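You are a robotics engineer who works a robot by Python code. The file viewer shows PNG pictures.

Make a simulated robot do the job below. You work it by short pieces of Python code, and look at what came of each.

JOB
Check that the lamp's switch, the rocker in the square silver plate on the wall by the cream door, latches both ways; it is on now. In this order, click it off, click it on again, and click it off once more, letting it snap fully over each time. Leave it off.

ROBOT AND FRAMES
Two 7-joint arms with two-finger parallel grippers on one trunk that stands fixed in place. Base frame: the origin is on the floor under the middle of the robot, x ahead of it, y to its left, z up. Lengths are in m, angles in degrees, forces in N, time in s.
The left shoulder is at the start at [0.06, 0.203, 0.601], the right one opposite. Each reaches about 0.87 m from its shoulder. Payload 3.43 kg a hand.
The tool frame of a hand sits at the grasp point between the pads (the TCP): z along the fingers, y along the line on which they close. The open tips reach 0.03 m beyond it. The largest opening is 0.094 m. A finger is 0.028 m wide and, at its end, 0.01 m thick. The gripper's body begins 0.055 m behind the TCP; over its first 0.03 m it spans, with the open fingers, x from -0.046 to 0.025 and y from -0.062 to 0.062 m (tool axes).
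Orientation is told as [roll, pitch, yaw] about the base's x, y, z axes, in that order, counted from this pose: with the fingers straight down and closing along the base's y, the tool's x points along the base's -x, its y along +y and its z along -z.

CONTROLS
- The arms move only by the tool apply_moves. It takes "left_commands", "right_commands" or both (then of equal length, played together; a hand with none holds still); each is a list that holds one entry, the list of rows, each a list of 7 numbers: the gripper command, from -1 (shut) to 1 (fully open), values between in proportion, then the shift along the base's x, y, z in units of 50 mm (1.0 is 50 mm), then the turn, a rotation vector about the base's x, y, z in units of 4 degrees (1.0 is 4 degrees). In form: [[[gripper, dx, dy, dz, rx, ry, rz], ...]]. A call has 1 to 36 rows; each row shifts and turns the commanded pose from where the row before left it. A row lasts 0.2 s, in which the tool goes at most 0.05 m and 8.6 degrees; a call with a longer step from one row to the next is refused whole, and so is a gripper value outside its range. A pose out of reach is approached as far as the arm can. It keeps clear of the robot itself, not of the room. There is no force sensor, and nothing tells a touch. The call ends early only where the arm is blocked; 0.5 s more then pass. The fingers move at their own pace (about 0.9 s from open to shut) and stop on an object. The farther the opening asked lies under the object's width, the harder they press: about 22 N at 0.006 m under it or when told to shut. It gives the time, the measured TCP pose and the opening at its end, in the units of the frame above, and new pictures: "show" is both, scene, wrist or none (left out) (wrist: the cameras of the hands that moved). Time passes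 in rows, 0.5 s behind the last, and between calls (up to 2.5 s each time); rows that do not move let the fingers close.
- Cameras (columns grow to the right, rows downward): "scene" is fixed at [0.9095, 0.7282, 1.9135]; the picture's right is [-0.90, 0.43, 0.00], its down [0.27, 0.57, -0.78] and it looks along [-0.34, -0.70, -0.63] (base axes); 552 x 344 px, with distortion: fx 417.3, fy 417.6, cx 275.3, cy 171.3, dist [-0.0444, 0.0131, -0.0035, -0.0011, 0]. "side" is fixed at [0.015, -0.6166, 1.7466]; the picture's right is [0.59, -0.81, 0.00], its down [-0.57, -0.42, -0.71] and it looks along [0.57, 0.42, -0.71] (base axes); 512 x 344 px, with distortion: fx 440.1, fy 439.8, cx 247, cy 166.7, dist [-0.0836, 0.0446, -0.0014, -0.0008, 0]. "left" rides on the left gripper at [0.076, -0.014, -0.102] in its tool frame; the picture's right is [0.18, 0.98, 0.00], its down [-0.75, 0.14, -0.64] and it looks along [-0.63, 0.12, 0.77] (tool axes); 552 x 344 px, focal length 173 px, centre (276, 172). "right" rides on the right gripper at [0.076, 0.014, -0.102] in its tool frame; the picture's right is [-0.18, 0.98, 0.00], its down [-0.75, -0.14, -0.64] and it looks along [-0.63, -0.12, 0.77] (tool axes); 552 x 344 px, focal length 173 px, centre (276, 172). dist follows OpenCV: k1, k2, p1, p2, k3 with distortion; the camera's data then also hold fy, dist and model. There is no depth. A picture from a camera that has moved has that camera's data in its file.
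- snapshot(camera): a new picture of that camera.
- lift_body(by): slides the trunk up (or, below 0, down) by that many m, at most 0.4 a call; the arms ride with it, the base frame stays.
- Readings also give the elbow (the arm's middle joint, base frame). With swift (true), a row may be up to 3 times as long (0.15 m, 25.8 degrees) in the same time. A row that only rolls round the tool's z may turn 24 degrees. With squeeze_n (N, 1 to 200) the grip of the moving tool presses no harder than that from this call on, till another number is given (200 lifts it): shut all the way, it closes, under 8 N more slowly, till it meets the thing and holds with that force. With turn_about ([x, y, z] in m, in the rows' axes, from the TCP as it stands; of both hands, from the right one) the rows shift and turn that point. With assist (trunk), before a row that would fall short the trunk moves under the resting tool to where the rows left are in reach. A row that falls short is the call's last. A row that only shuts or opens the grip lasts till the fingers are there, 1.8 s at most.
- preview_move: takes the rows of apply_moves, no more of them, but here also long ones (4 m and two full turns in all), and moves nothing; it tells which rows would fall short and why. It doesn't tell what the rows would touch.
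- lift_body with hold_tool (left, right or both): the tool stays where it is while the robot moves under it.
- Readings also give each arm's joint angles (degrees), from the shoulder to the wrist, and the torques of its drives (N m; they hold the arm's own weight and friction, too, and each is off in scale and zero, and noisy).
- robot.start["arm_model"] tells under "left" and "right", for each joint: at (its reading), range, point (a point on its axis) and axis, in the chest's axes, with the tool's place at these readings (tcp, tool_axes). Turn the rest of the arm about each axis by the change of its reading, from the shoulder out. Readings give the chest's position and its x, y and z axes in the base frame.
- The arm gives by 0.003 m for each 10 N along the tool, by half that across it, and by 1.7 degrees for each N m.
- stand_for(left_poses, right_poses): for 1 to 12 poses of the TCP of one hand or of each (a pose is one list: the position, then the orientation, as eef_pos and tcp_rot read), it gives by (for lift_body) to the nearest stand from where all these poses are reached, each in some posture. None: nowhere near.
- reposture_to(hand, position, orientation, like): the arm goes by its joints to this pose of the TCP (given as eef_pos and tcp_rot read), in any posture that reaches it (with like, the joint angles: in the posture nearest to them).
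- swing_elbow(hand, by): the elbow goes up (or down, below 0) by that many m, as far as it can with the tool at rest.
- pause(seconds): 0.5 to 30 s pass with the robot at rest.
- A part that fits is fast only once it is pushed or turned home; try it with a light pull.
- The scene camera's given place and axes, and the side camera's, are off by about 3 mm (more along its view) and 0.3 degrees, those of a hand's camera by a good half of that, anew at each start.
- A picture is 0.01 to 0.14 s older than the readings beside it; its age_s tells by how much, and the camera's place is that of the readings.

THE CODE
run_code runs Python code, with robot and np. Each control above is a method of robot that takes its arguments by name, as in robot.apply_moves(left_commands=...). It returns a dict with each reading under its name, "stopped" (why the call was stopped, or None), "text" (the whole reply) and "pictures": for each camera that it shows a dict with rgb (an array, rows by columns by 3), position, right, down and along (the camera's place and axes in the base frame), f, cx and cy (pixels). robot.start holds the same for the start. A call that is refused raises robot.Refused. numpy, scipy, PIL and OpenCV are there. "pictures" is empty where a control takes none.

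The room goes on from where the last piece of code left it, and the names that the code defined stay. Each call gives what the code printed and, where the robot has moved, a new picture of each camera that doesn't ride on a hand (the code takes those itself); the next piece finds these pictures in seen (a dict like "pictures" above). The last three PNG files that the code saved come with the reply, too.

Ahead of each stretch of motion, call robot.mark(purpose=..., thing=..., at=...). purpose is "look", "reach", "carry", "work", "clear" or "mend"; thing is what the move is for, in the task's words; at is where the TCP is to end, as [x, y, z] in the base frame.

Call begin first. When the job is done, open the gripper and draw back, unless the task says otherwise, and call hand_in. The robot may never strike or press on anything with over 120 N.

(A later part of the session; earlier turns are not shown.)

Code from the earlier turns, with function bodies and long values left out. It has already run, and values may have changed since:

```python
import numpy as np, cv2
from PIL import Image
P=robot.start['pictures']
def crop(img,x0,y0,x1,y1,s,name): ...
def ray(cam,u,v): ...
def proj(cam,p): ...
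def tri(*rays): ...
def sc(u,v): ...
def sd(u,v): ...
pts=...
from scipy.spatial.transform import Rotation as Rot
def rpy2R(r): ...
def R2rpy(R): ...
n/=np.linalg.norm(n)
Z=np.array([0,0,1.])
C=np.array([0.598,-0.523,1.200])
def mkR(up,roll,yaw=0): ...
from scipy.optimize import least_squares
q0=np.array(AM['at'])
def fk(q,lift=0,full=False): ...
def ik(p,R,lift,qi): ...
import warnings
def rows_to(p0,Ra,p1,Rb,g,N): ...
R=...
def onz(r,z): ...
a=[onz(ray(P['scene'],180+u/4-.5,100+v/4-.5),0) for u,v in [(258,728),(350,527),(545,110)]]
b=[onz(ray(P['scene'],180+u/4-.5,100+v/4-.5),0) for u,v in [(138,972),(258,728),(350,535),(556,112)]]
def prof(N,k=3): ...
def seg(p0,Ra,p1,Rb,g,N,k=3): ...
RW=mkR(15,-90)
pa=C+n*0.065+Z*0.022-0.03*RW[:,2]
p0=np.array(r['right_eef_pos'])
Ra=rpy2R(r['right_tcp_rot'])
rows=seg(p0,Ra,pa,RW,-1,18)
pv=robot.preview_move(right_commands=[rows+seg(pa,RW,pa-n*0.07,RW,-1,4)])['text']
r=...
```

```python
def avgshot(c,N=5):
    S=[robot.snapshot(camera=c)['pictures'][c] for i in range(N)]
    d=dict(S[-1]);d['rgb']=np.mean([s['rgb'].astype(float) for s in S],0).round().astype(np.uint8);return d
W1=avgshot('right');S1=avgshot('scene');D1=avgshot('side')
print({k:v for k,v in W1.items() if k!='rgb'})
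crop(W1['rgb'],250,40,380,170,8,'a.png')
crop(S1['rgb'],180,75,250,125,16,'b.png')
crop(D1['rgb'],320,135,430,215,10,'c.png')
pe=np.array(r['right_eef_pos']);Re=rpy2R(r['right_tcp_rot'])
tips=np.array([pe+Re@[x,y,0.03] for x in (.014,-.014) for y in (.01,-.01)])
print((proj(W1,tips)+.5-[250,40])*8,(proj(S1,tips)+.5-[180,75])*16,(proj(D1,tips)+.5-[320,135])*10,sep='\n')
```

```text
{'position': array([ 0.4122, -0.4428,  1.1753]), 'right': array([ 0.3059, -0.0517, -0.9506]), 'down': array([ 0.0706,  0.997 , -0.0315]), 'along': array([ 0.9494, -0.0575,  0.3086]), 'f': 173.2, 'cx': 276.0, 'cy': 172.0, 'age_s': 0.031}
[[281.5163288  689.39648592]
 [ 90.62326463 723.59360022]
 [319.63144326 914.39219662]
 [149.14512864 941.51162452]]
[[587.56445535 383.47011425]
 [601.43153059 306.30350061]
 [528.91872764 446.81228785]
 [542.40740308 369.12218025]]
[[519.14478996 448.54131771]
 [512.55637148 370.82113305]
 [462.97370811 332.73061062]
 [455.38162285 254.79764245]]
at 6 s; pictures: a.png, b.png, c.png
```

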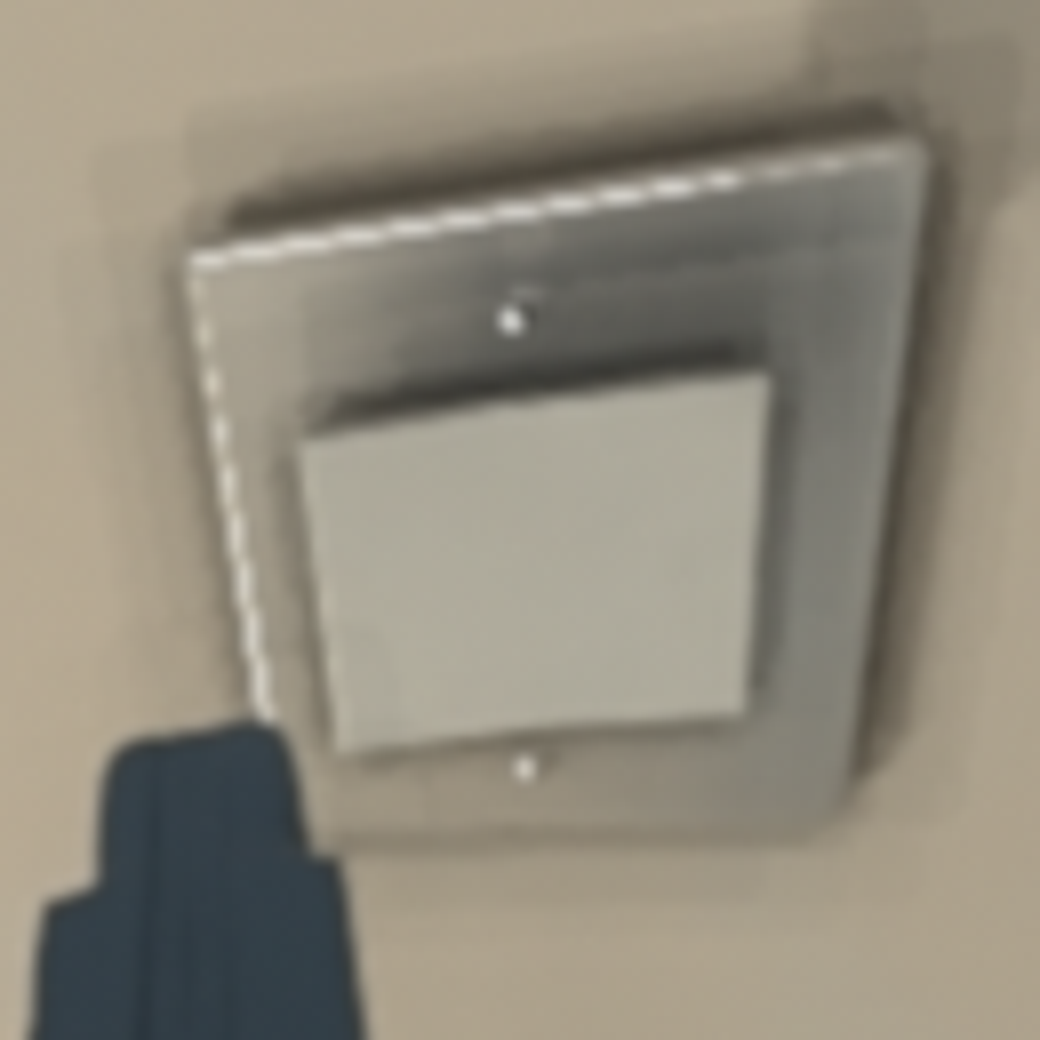

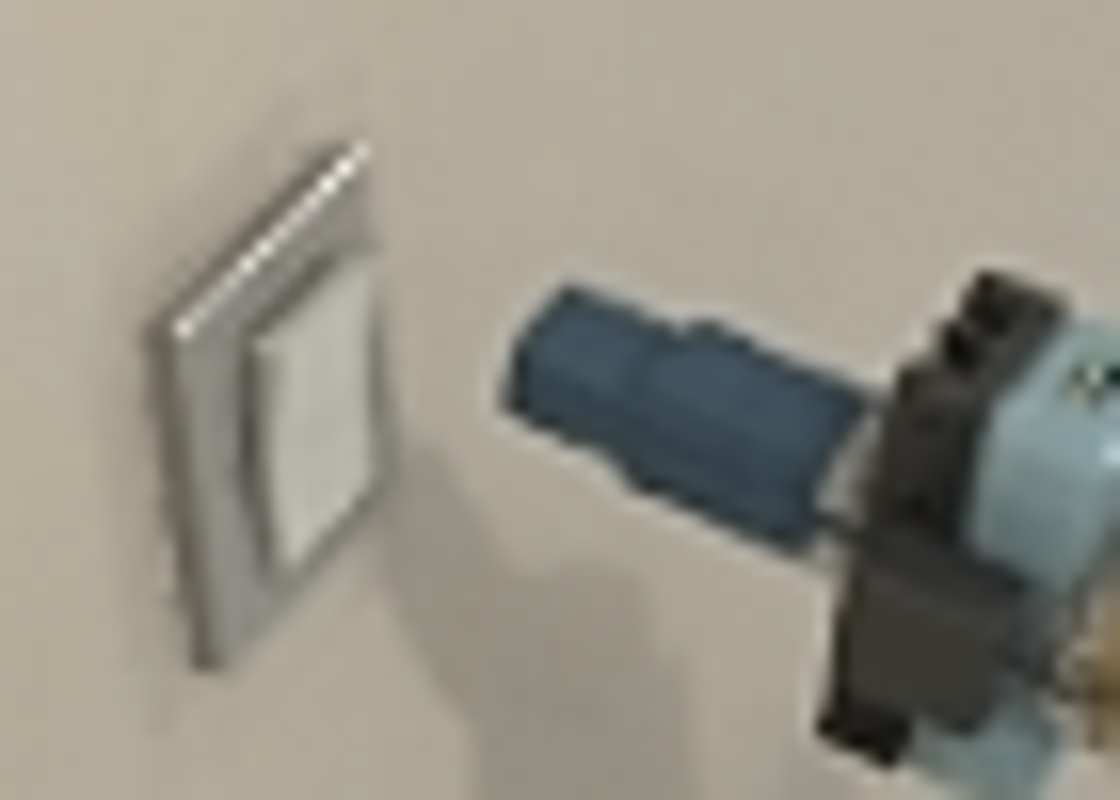

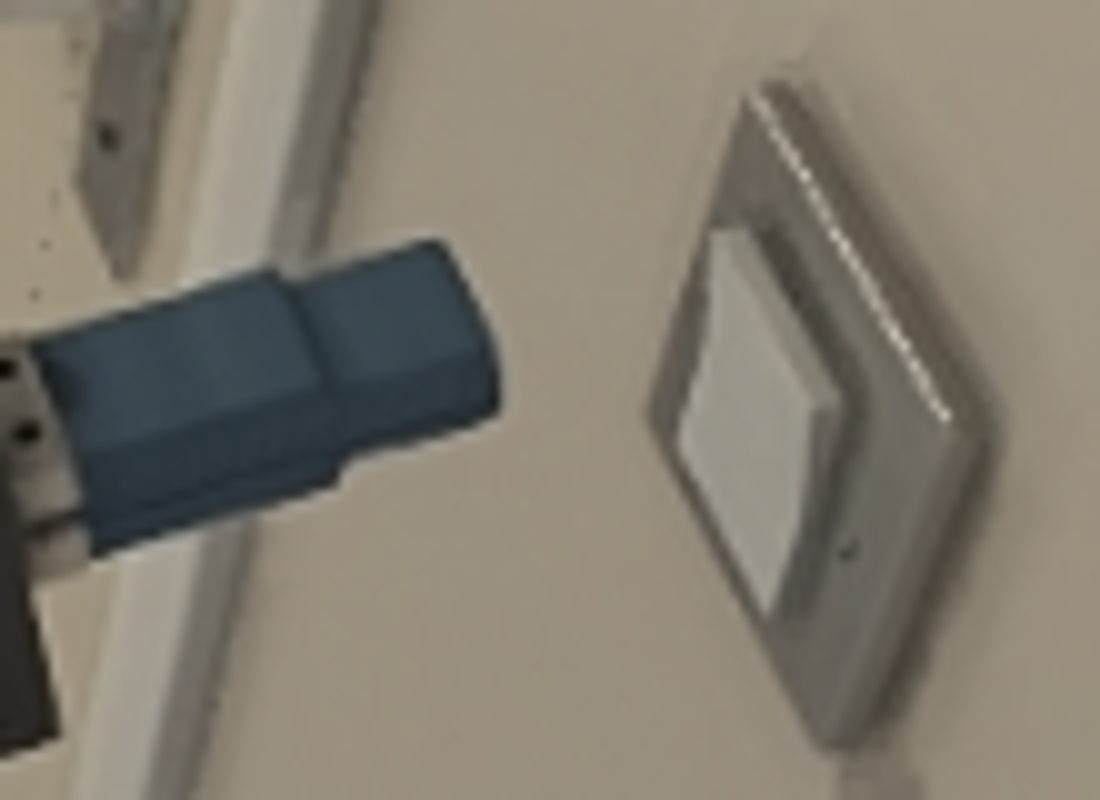

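```python
def px(o,s,u,v): return np.array([o[0]+u/s-.5,o[1]+v/s-.5])
obs={'scene':{k:px((170,70),14,*a) for k,(a,b) in pts.items()},
     'side':{k:px((365,135),11,*b) for k,(a,b) in pts.items()},
     'right':{k:px((250,40),8,*v) for k,v in {'pT-':(192,262),'pB-':(922,150),'pB+':(842,838),'rT-':(300,440),'rB-':(770,372),'rB+':(745,714),'rT+':(338,754),'rM-':(510,402),'rM+':(530,728)}.items()}}
obs['scene'].update({'f+-':px((180,75),16,572,281),'f--':px((180,75),16,512,345),'f-+':px((180,75),16,497,410)})
obs['side'].update({'f++':px((320,135),10,502,415),'f+-':px((320,135),10,492,342),'f--':px((320,135),10,442,235)})
obs['right'].update({'f++':px((250,40),8,282,714),'f+-':px((250,40),8,108,742)})
cams={'scene':S1,'side':D1,'right':W1}
def model(x):
    c=x[:3];a=x[3];tt=np.array([np.cos(a),np.sin(a),0]);nn=np.array([-np.sin(a),np.cos(a),0])
    hp,hw,hh,dT,dB,dM,fx_,fy_,fz_=x[4:13];M={}
    for s,sg in (('+',1),('-',-1)):
        M['pT'+s]=c+sg*hp*tt+hp*Z;M['pB'+s]=c+sg*hp*tt-hp*Z
        M['rT'+s]=c+sg*hw*tt+hh*Z+dT*nn;M['rB'+s]=c+sg*hw*tt-hh*Z+dB*nn;M['rM'+s]=c+sg*hw*tt+dM*nn
        for s2,sg2 in (('+',1),('-',-1)): M['f'+s+s2]=pe+Re@[sg*fx_,sg2*fy_,fz_]
    return M
def adj(cam,e):
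    d=dict(cam);Rr=Rot.from_rotvec(e[3:]).as_matrix();d['position']=cam['position']+e[:3]
    for k in('right','down','along'):d[k]=Rr@cam[k]
    return d
def res(x):
    M=model(x);o=[]
    for i,c in enumerate(cams):
        e=x[13+6*i:19+6*i];cm=adj(cams[c],e);s=.55 if c=='right' else 1
        for k,v in obs[c].items(): o+=list((proj(cm,M[k])[0]-v)/(1.0 if k[0]=='f' or 'M' in k else .5))
        o+=list(e[:3]/(.003*s))+list(e[3:]/np.radians(.3*s))
    o+=[(x[3]-np.radians(45.3))/np.radians(.5),(x[10]-.014)/.001,(x[11]-.01)/.001,(x[12]-.03)/.001]
    return np.array(o)
x0=np.r_[C,np.radians(45),.042,.022,.027,.011,.006,.006,.014,.01,.03,np.zeros(18)]
s=least_squares(res,x0,x_scale=.001);X=s.x
sd_=np.sqrt(np.diag(np.linalg.inv(s.jac.T@s.jac)))
print(X[:13].round(4),np.degrees(X[3]),sd_[:13].round(4),s.cost,X[13:].round(4),sep='\n')
C=X[:3].copy();t=np.array([np.cos(X[3]),np.sin(X[3]),0]);n=np.array([-t[1],t[0],0])
def loc(p):d=np.array(p)-C;return np.array([d@t,d@n,d[2]]).round(4)
for k,v in model(X).items():print(k,loc(v))
```

```text
[ 0.5953 -0.5238  1.1939  0.7963  0.0412  0.0216  0.0273  0.011   0.0049
  0.0059  0.0136  0.0093  0.0299]
45.62316898501176
[0.0012 0.0009 0.0006 0.0061 0.0003 0.0003 0.0003 0.0006 0.0006 0.0019
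 0.0007 0.0005 0.0009]
22.293651762163847
[-0.001   0.0006 -0.0007  0.0052  0.001  -0.0021 -0.0009 -0.0022 -0.0016
 -0.0011  0.0008 -0.001  -0.0009 -0.0014  0.0005 -0.0019  0.     -0.0026]
pT+ [ 0.0412 -0.      0.0412]
pB+ [ 0.0412 -0.     -0.0412]
rT+ [0.0216 0.011  0.0273]
rB+ [ 0.0216  0.0049 -0.0273]
rM+ [0.0216 0.0059 0.    ]
f++ [-0.0094  0.0602  0.02  ]
f+- [-0.0092  0.065   0.038 ]
pT- [-0.0412  0.      0.0412]
pB- [-0.0412  0.     -0.0412]
rT- [-0.0216  0.011   0.0273]
rB- [-0.0216  0.0049 -0.0273]
rM- [-0.0216  0.0059  0.    ]
f-+ [0.0179 0.0597 0.0198]
f-- [0.0181 0.0646 0.0378]
at 6 s; pictures: none, as the robot has not moved
```

```python
EDGE=np.array([0,X[11],X[12]])
def edge(r): return loc(np.array(r['right_eef_pos'])+rpy2R(r['right_tcp_rot'])@EDGE)
def w(l): return l[0]*t+l[1]*n+l[2]*Z
def tcp_at(l): return [float(a) for a in C+w(l)-Re@EDGE]
def path(l0,Ls,g=-1):
    rows=[];l0=np.array(l0,float)
    for l in Ls:
        l=np.array(l,float);rows.append([float(g)]+[float(a) for a in w(l-l0)/0.05]+[0.,0.,0.]);l0=l
    return rows
e0=edge(r);print(e0)
Ls=[(.0035,.053,.0198),(.002,.040,.0194),(.0005,.027,.019),(0,.018,.019),(0,.013,.019),(0,.010,.019),(0,.0075,.019),(0,.005,.019),(0,.003,.019)]
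robot.mark(purpose='work',thing="lamp's switch: click it off",at=tcp_at(Ls[-1]))
r=robot.apply_moves(right_commands=[path(e0,Ls)],show='none');print(r['text']);print(edge(r))
def look():
    Wc=avgshot('right',3);Sc=avgshot('scene',3);Dc=avgshot('side',3)
    crop(Wc['rgb'],220,50,380,190,6,'a.png');crop(Sc['rgb'],170,70,230,130,14,'b.png');crop(Dc['rgb'],365,135,445,215,11,'c.png')
    return Wc,Sc,Dc
L1=look()
```

```text
[0.0042 0.06   0.0199]
time: 8.4
left_eef_pos: [0.4239, 0.2034, 0.9657]
left_tcp_rot: [0.0, 0.1, 0.0]
left_width: 0.0939
left_joint angles: [-31.3, 12.8, -8.8, 58.9, -18.3, 115.2, 15.7]
left_joint torques: [-3.12, -7.09, 2.92, -4.76, -0.04, 0.07, -0.01]
left_elbow: [0.1552, 0.266, 1.0069]
right_eef_pos: [0.5702, -0.4976, 1.2134]
right_tcp_rot: [-105.0, 0.2, 44.8]
right_width: 0.0001
right_joint angles: [-11.9, 11.3, -12.1, 52.1, -100.1, 35.6, -22.7]
right_joint torques: [-3.04, -7.49, 1.39, -7.18, -0.51, -0.9, -0.02]
right_elbow: [0.1625, -0.3034, 0.9972]
right joints allow a turn about the tool's z of: [190.0, -150.0]
trunk travel left (down, up): [-0.236, 0.014]
chest position: [0.0015, -0.0007, 0.6804]
chest axes: [[1.0, 0.0, -0.0015], [0.0, 1.0, 0.0002], [0.0015, -0.0002, 1.0]]
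[0.0007 0.005  0.0182]
at 8 s; pictures: scene, side, a.png, b.png, c.png
```

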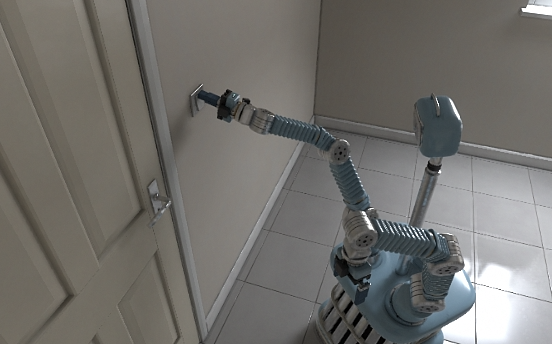

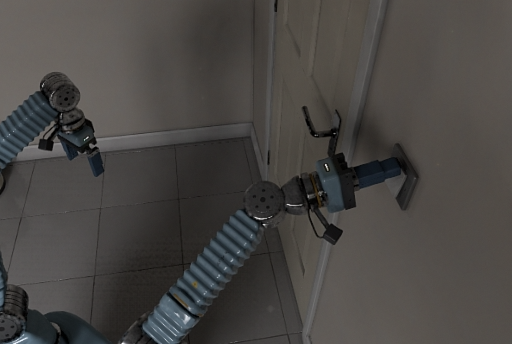

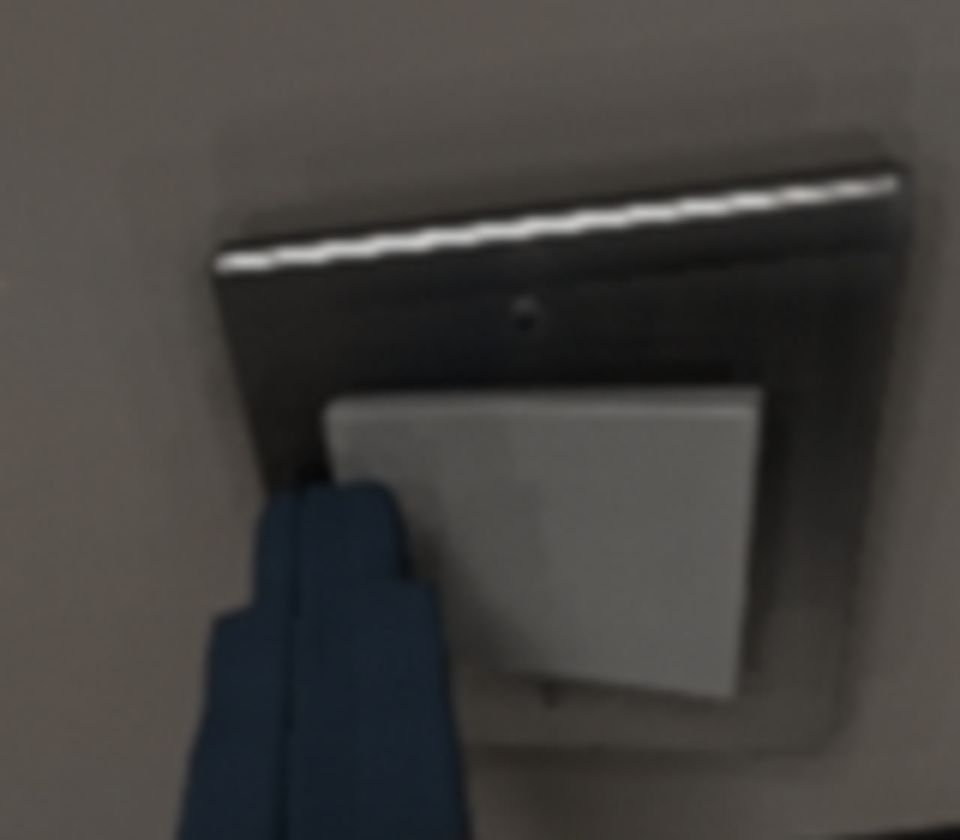

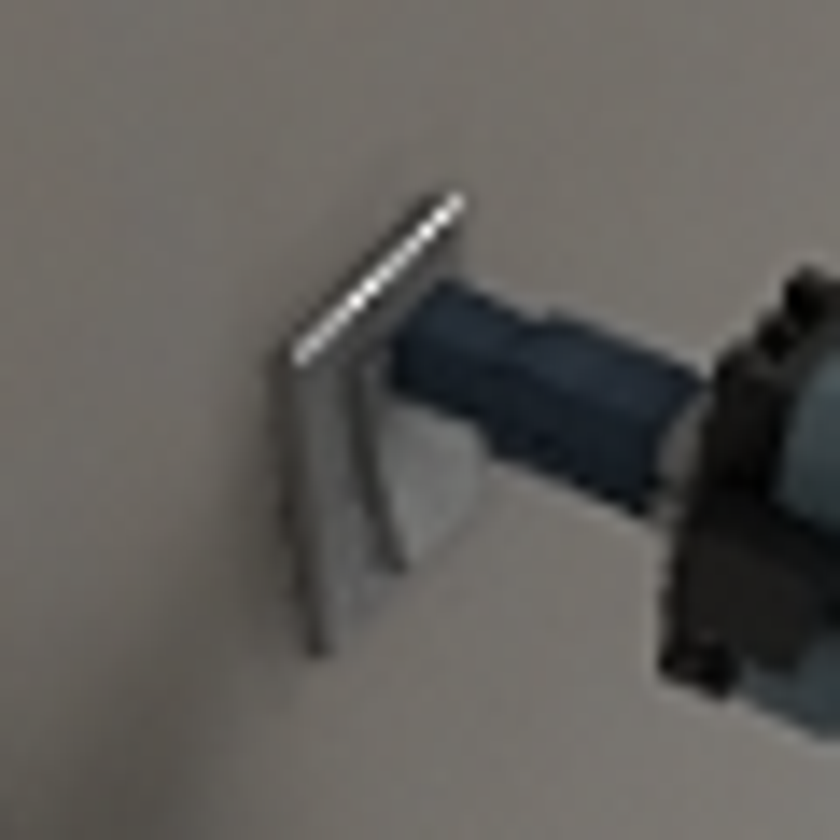

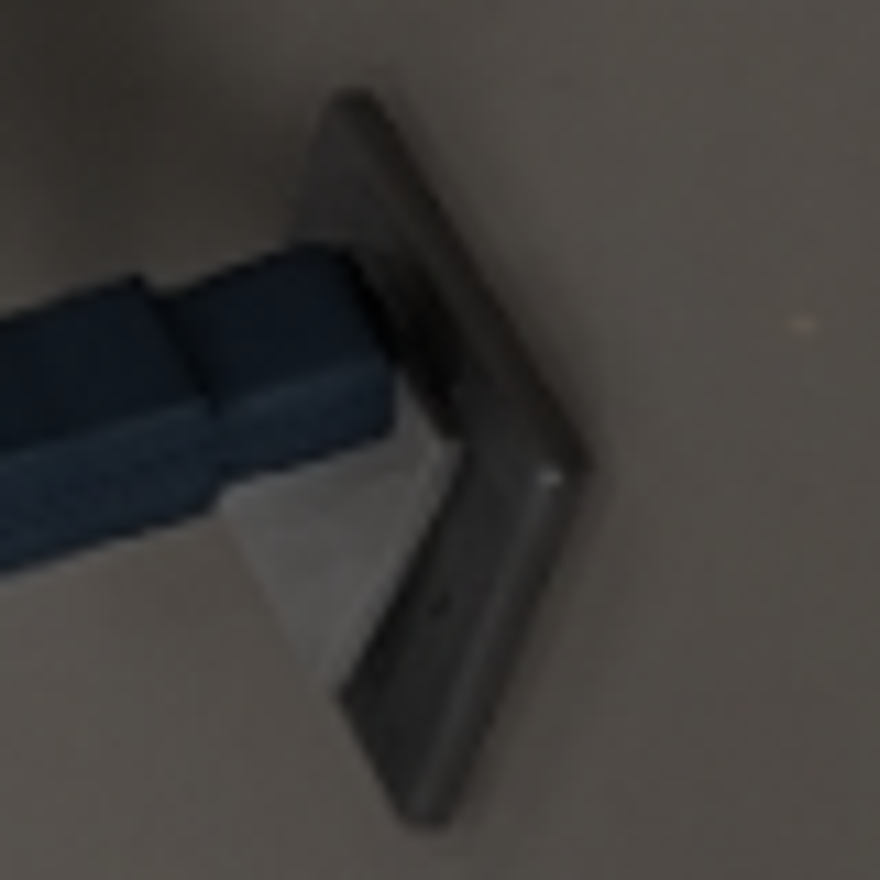

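```python
cur=Ls[-1]
Ls=[(0,.010,.019),(0,.020,.017),(0,.027,.008),(0,.028,-.005),(0,.026,-.015),(0,.023,-.019)]
robot.mark(purpose='reach',thing="lamp's switch, lower half of the rocker",at=tcp_at(Ls[-1]))
r=robot.apply_moves(right_commands=[path(cur,Ls)],show='none');print(r['right_joint torques'],r['stopped']);print(edge(r))
L2=look()
Xo=X.copy();Xo[7],Xo[8]=X[8],X[7]
def predict(Wc):
  for nm,xx in (('on',X),('off',Xo)):
    M=model(xx);print(nm)
    for k in ('rT-','rB-','rT+','rB+','pT-','pB-'):
        print(k,((proj(adj(D1,X[19:25]),M[k])[0]+.5-[365,135])*11).round(),((proj(adj(Wc,X[25:31]),M[k])[0]+.5-[220,50])*6).round())
predict(L2[0])
```

```text
[-3.0, -6.93, 2.29, -7.28, -0.6, -0.13, -0.11] None
[-0.0011  0.0246 -0.0177]
on
rT- [403. 449.] [130. 402.]
rB- [354. 682.] [486. 358.]
rT+ [292. 255.] [202. 632.]
rB+ [251. 488.] [509. 612.]
pT- [550. 469.] [ 42. 257.]
pB- [410. 826.] [584. 187.]
off
rT- [441. 444.] [146. 386.]
rB- [318. 687.] [479. 376.]
rT+ [328. 250.] [214. 613.]
rB+ [216. 493.] [504. 633.]
pT- [550. 469.] [ 42. 257.]
pB- [410. 826.] [584. 187.]
at 10 s; pictures: scene, side, a.png, b.png, c.png
```

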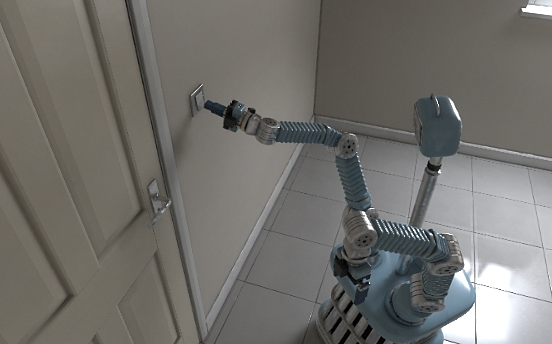

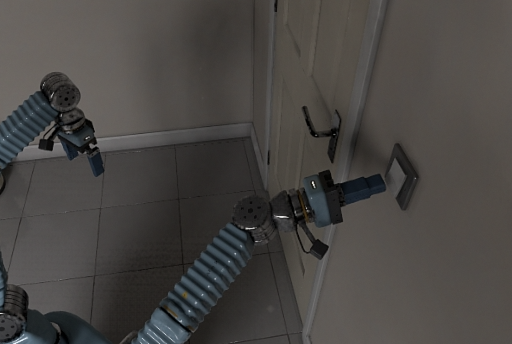

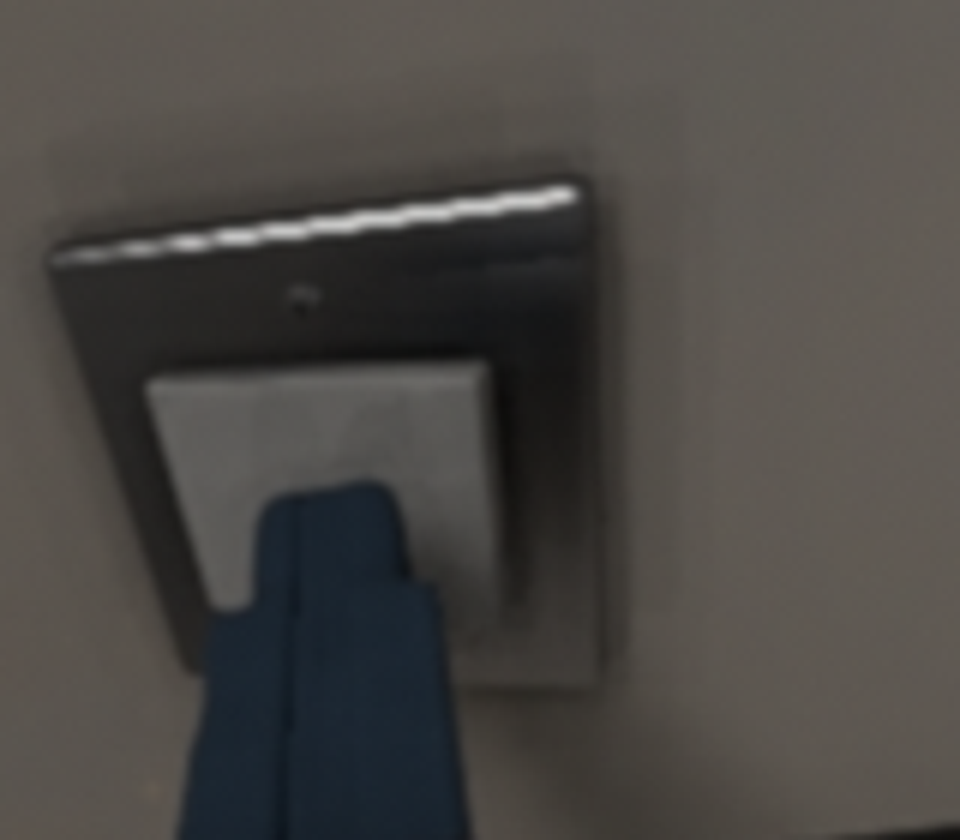

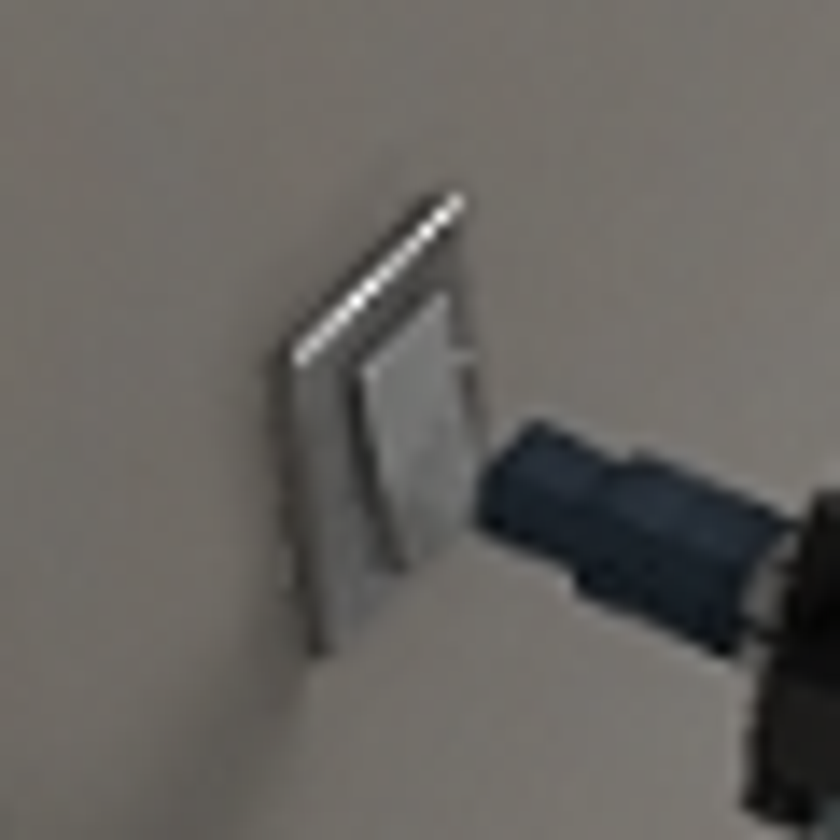

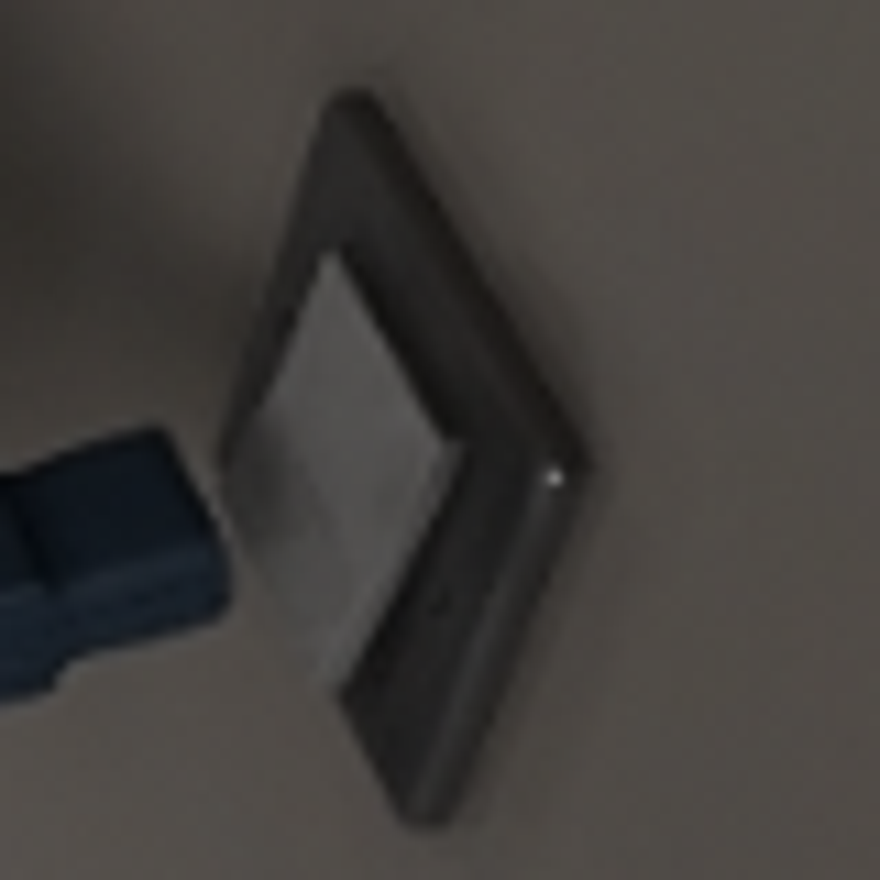

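```python
cur=Ls[-1]
Ls=[(0,.018,-.0195),(0,.013,-.02),(0,.010,-.02),(0,.0075,-.02),(0,.005,-.02),(0,.0025,-.02)]
robot.mark(purpose='work',thing="lamp's switch: click it on",at=tcp_at(Ls[-1]))
r=robot.apply_moves(right_commands=[path(cur,Ls)],show='none');print(r['right_joint torques'],r['stopped']);print(edge(r))
L3=look();predict(L3[0])
```

```text
[-1.87, -7.33, 1.08, -8.23, -0.59, -0.38, -0.14] None
[ 0.0008  0.0058 -0.0202]
on
rT- [403. 449.] [ 60. 448.]
rB- [354. 682.] [444. 405.]
rT+ [292. 255.] [148. 689.]
rB+ [251. 488.] [476. 672.]
pT- [550. 469.] [-36. 290.]
pB- [410. 826.] [549. 221.]
off
rT- [441. 444.] [ 79. 429.]
rB- [318. 687.] [435. 426.]
rT+ [328. 250.] [162. 667.]
rB+ [216. 493.] [469. 696.]
pT- [550. 469.] [-36. 290.]
pB- [410. 826.] [549. 221.]
at 11 s; pictures: scene, side, a.png, b.png, c.png
```

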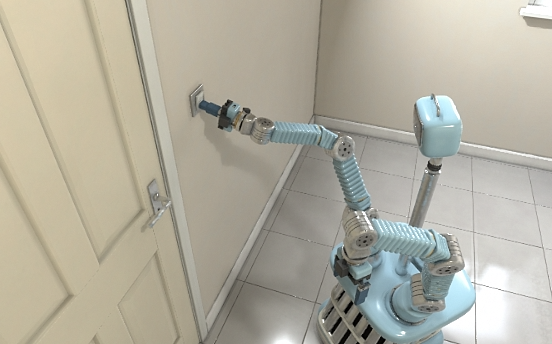

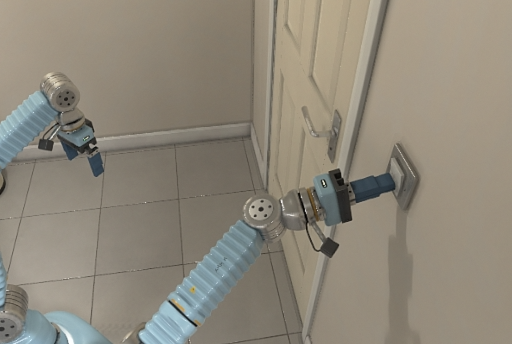

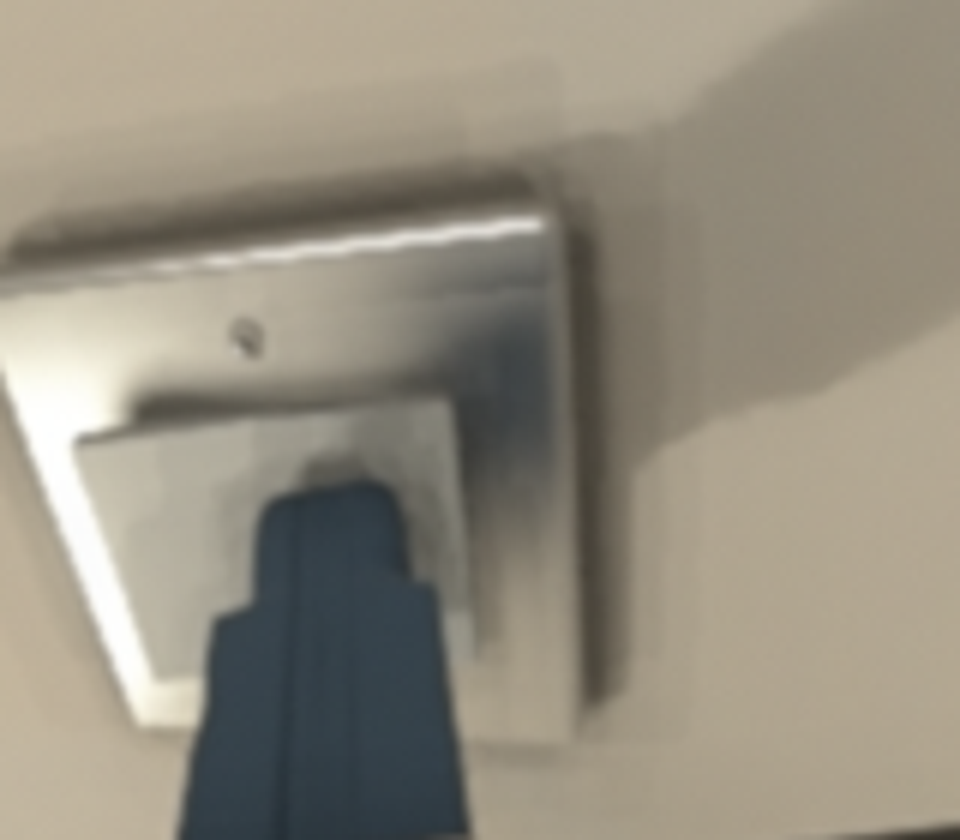

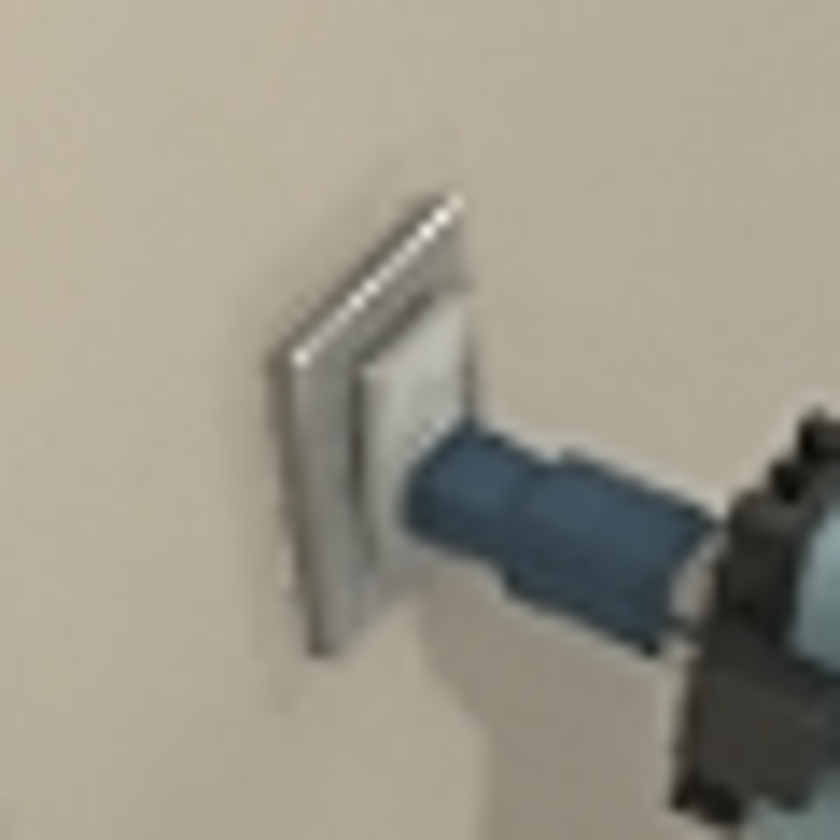

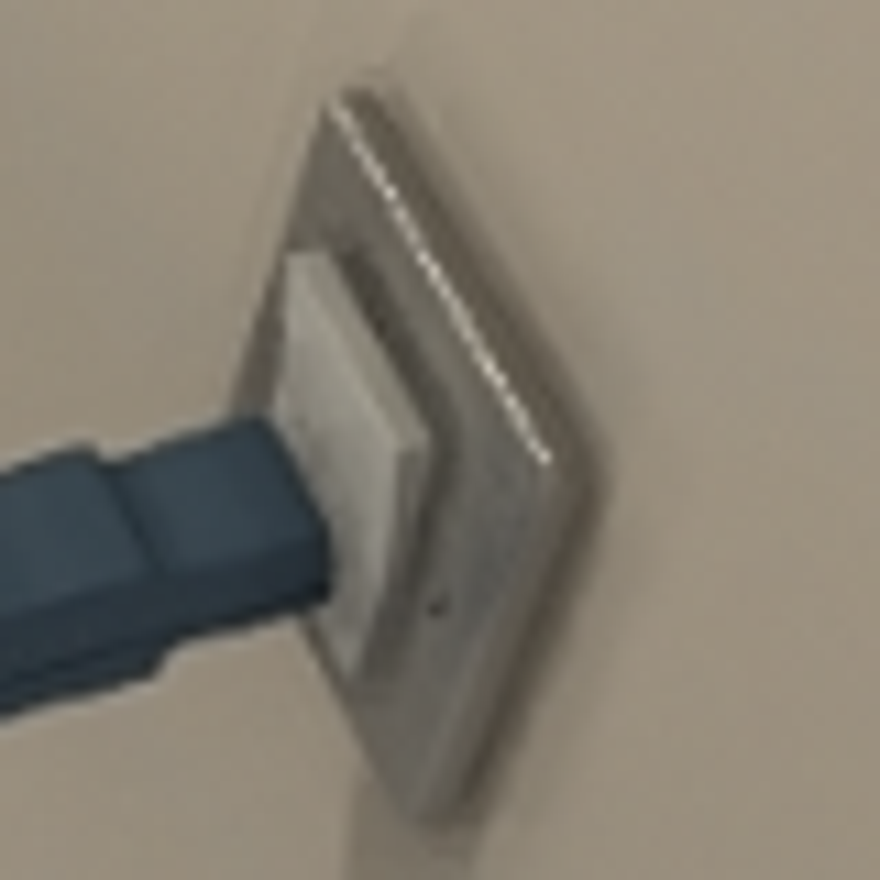

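```python
cur=Ls[-1]
Ls=[(0,.010,-.02),(0,.020,-.018),(0,.027,-.008),(0,.028,.005),(0,.026,.015),(0,.023,.019)]
robot.mark(purpose='reach',thing="lamp's switch, upper half of the rocker",at=tcp_at(Ls[-1]))
r=robot.apply_moves(right_commands=[path(cur,Ls)],show='none');print(r['right_joint torques'],r['stopped']);print(edge(r))
L4=look()
```

```text
[-3.19, -7.75, 1.71, -6.73, -0.6, -0.49, -0.08] None
[-0.      0.023   0.0173]
at 13 s; pictures: scene, side, a.png, b.png, c.png
```

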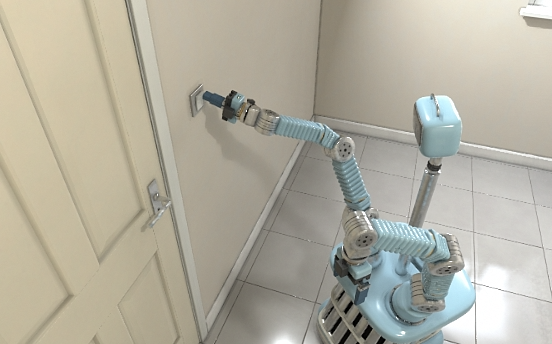

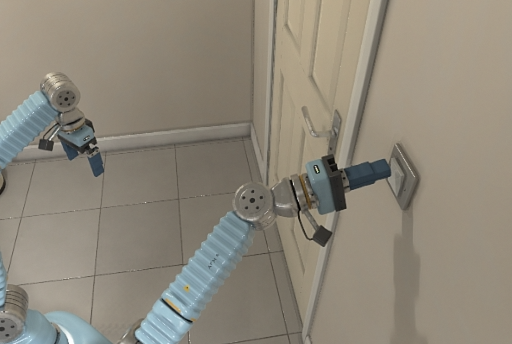

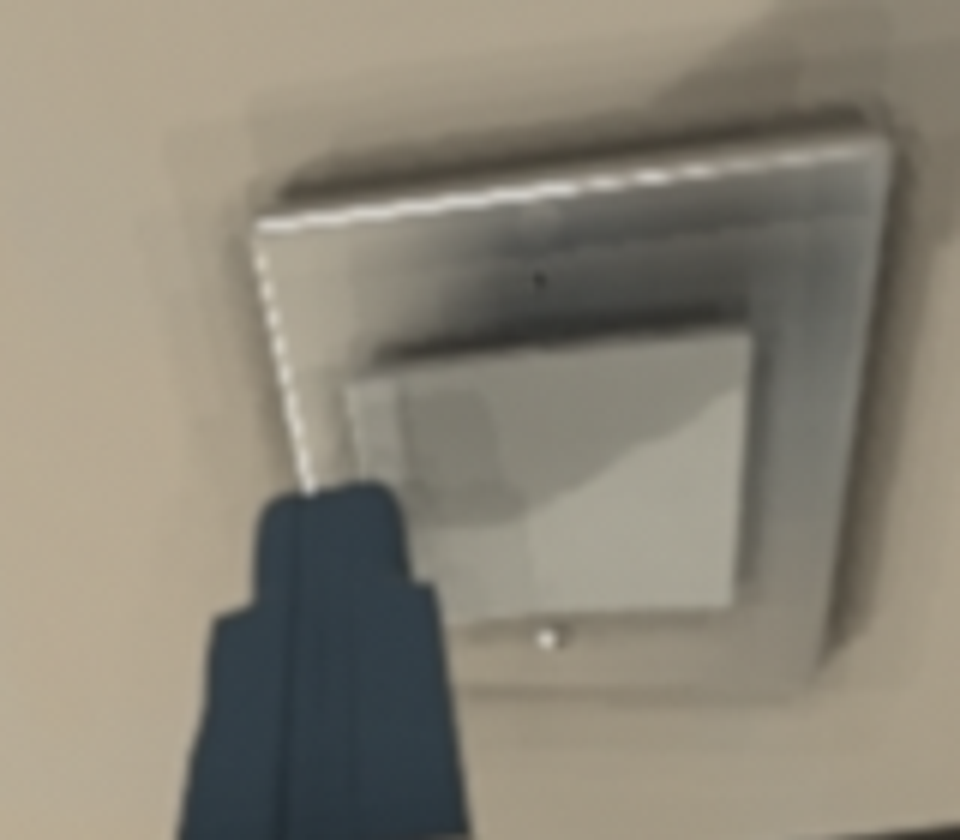

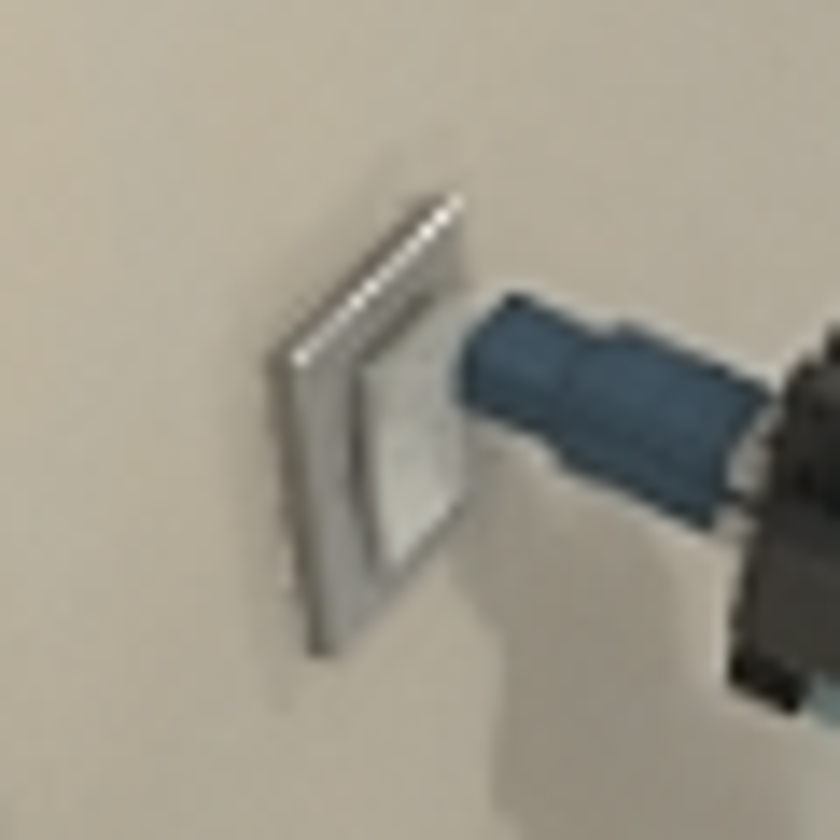

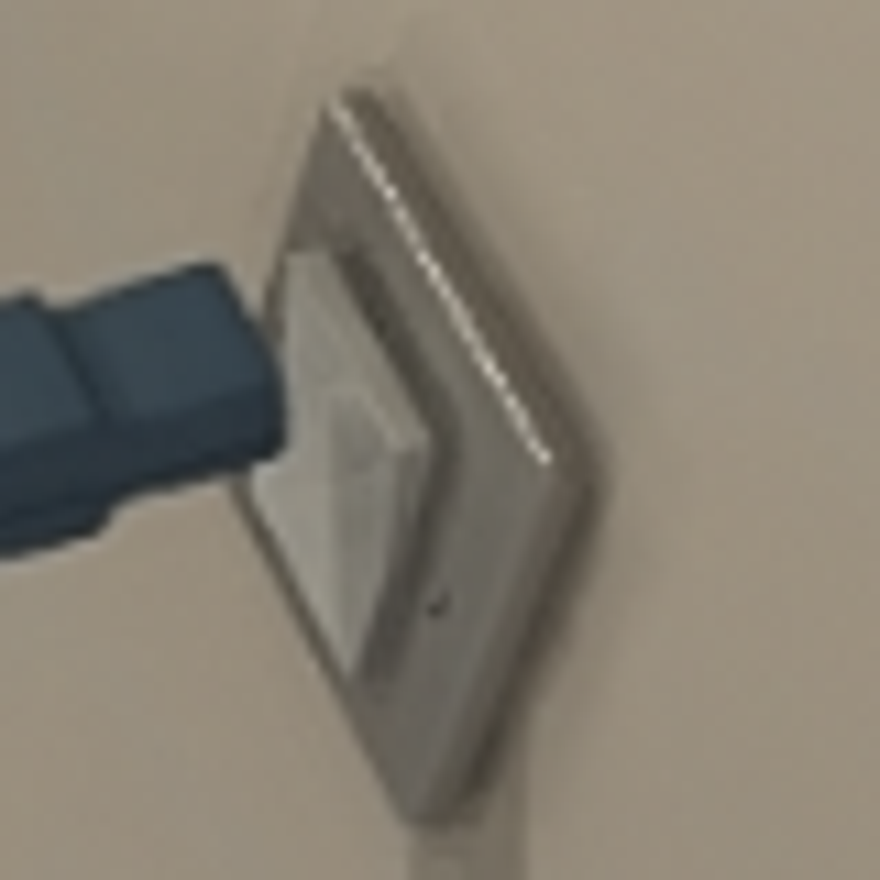

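```python
cur=Ls[-1]
Ls=[(0,.018,.019),(0,.013,.019),(0,.010,.019),(0,.0075,.019),(0,.005,.019),(0,.0025,.019)]
robot.mark(purpose='work',thing="lamp's switch: click it off once more",at=tcp_at(Ls[-1]))
r=robot.apply_moves(right_commands=[path(cur,Ls)],show='none');print(r['right_joint torques'],r['stopped']);print(edge(r))
L5=look()
```

```text
[-3.06, -8.45, 1.62, -7.63, -0.6, -0.83, -0.13] None
[0.0015 0.0066 0.0208]
at 15 s; pictures: scene, side, a.png, b.png, c.png
```

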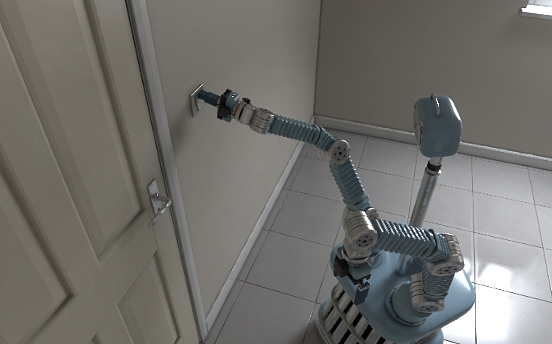

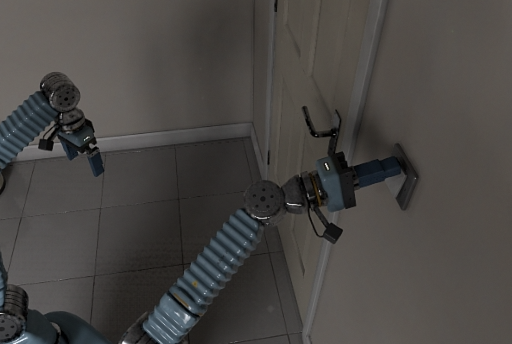

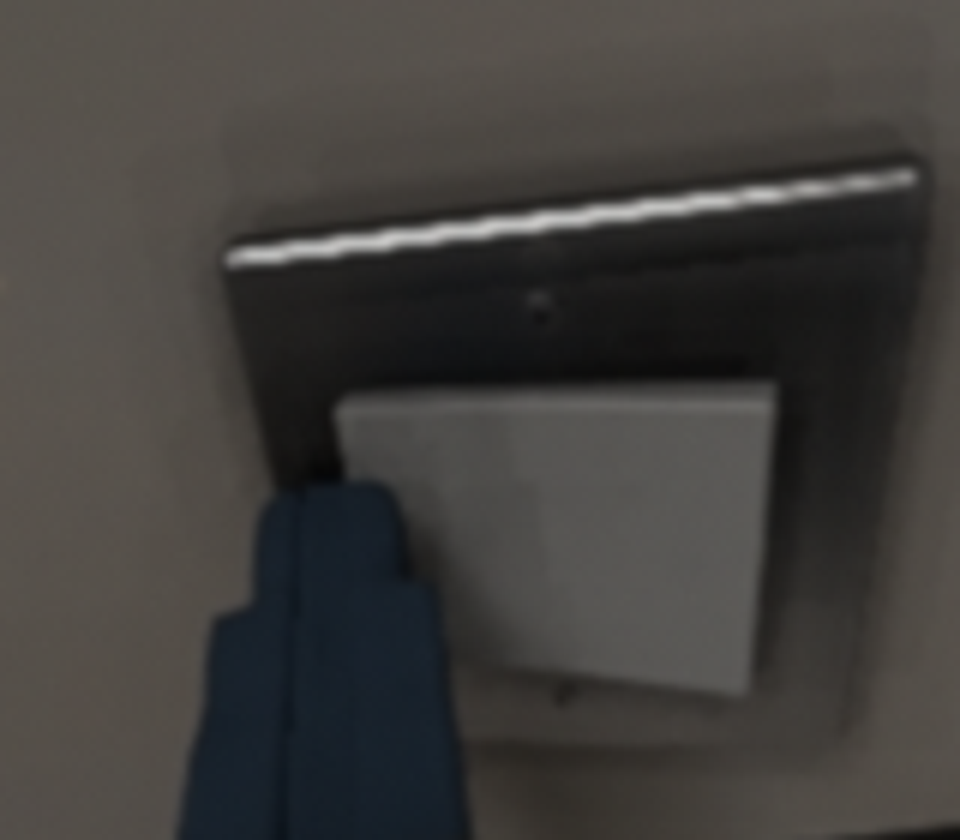

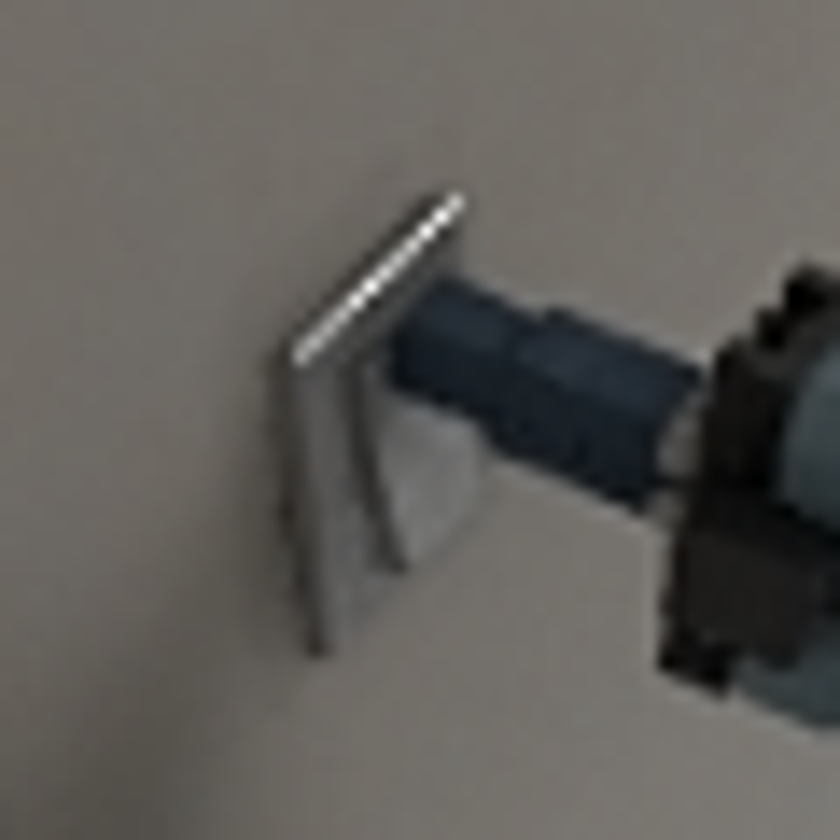

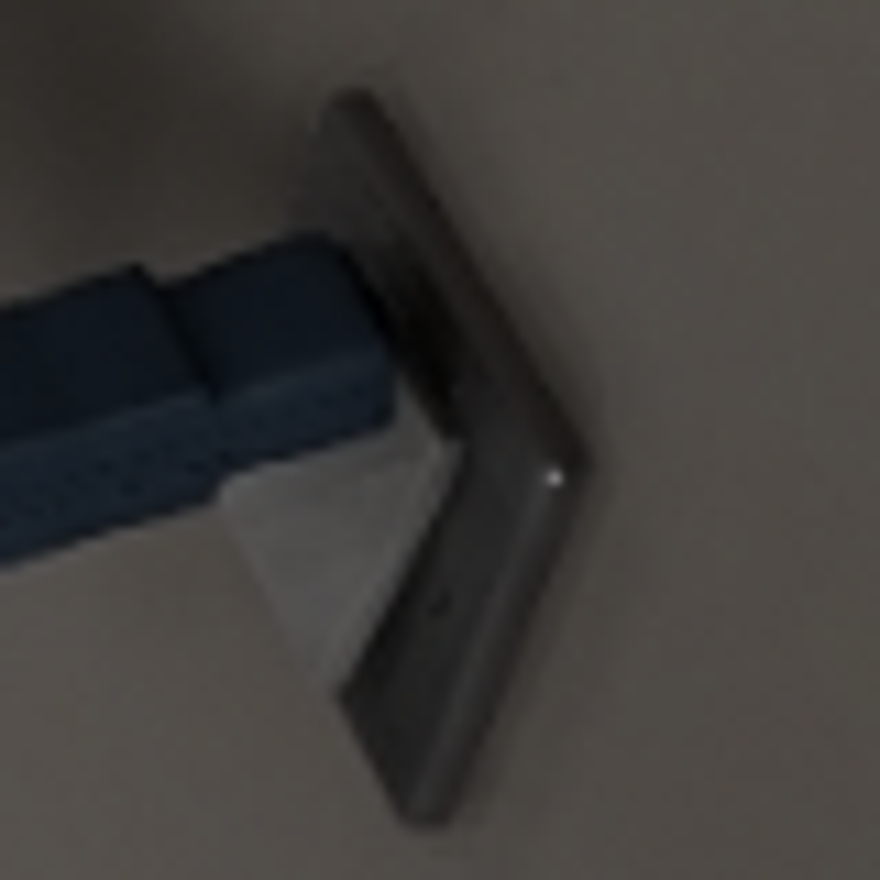

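```python
cur=Ls[-1]
Ls=[(0,.012,.019),(0,.032,.018),(0,.060,.013),(0,.090,.006),(0,.118,-.002),(0,.140,-.008),(0,.150,-.011)]
rows=path(cur,Ls)
for row in rows[2:]: row[0]=1.0
pv=robot.preview_move(right_commands=[rows])['text'];print(pv)
if 'every row is in reach' in pv:
    robot.mark(purpose='clear',thing="lamp's switch",at=tcp_at(Ls[-1]))
    r=robot.apply_moves(right_commands=[rows],show='none');print(r['text']);print(edge(r))
    L6=look()
```

```text
every row is in reach
time: 16.5
left_eef_pos: [0.4244, 0.2032, 0.9654]
left_tcp_rot: [0.0, 0.1, 0.0]
left_width: 0.0939
left_joint angles: [-31.2, 12.8, -8.8, 58.9, -18.3, 115.2, 15.6]
left_joint torques: [-3.46, -8.1, 2.98, -4.33, -0.05, 0.04, 0.01]
left_elbow: [0.1552, 0.266, 1.0069]
right_eef_pos: [0.467, -0.3967, 1.1854]
right_tcp_rot: [-105.3, -0.1, 44.7]
right_width: 0.094
right_joint angles: [-24.1, -9.2, -2.0, 88.0, -117.5, 59.5, -11.8]
right_joint torques: [-1.43, -2.51, 2.63, -7.34, -0.77, -0.25, -0.14]
right_elbow: [0.0422, -0.3293, 1.0017]
right joints allow a turn about the tool's z of: [180.0, -160.0]
trunk travel left (down, up): [-0.236, 0.014]
chest position: [0.0016, -0.0008, 0.6804]
chest axes: [[1.0, 0.0, -0.0017], [0.0, 1.0, 0.0004], [0.0017, -0.0004, 1.0]]
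[ 0.0006  0.1493 -0.0096]
at 17 s; pictures: scene, side, a.png, b.png, c.png
```

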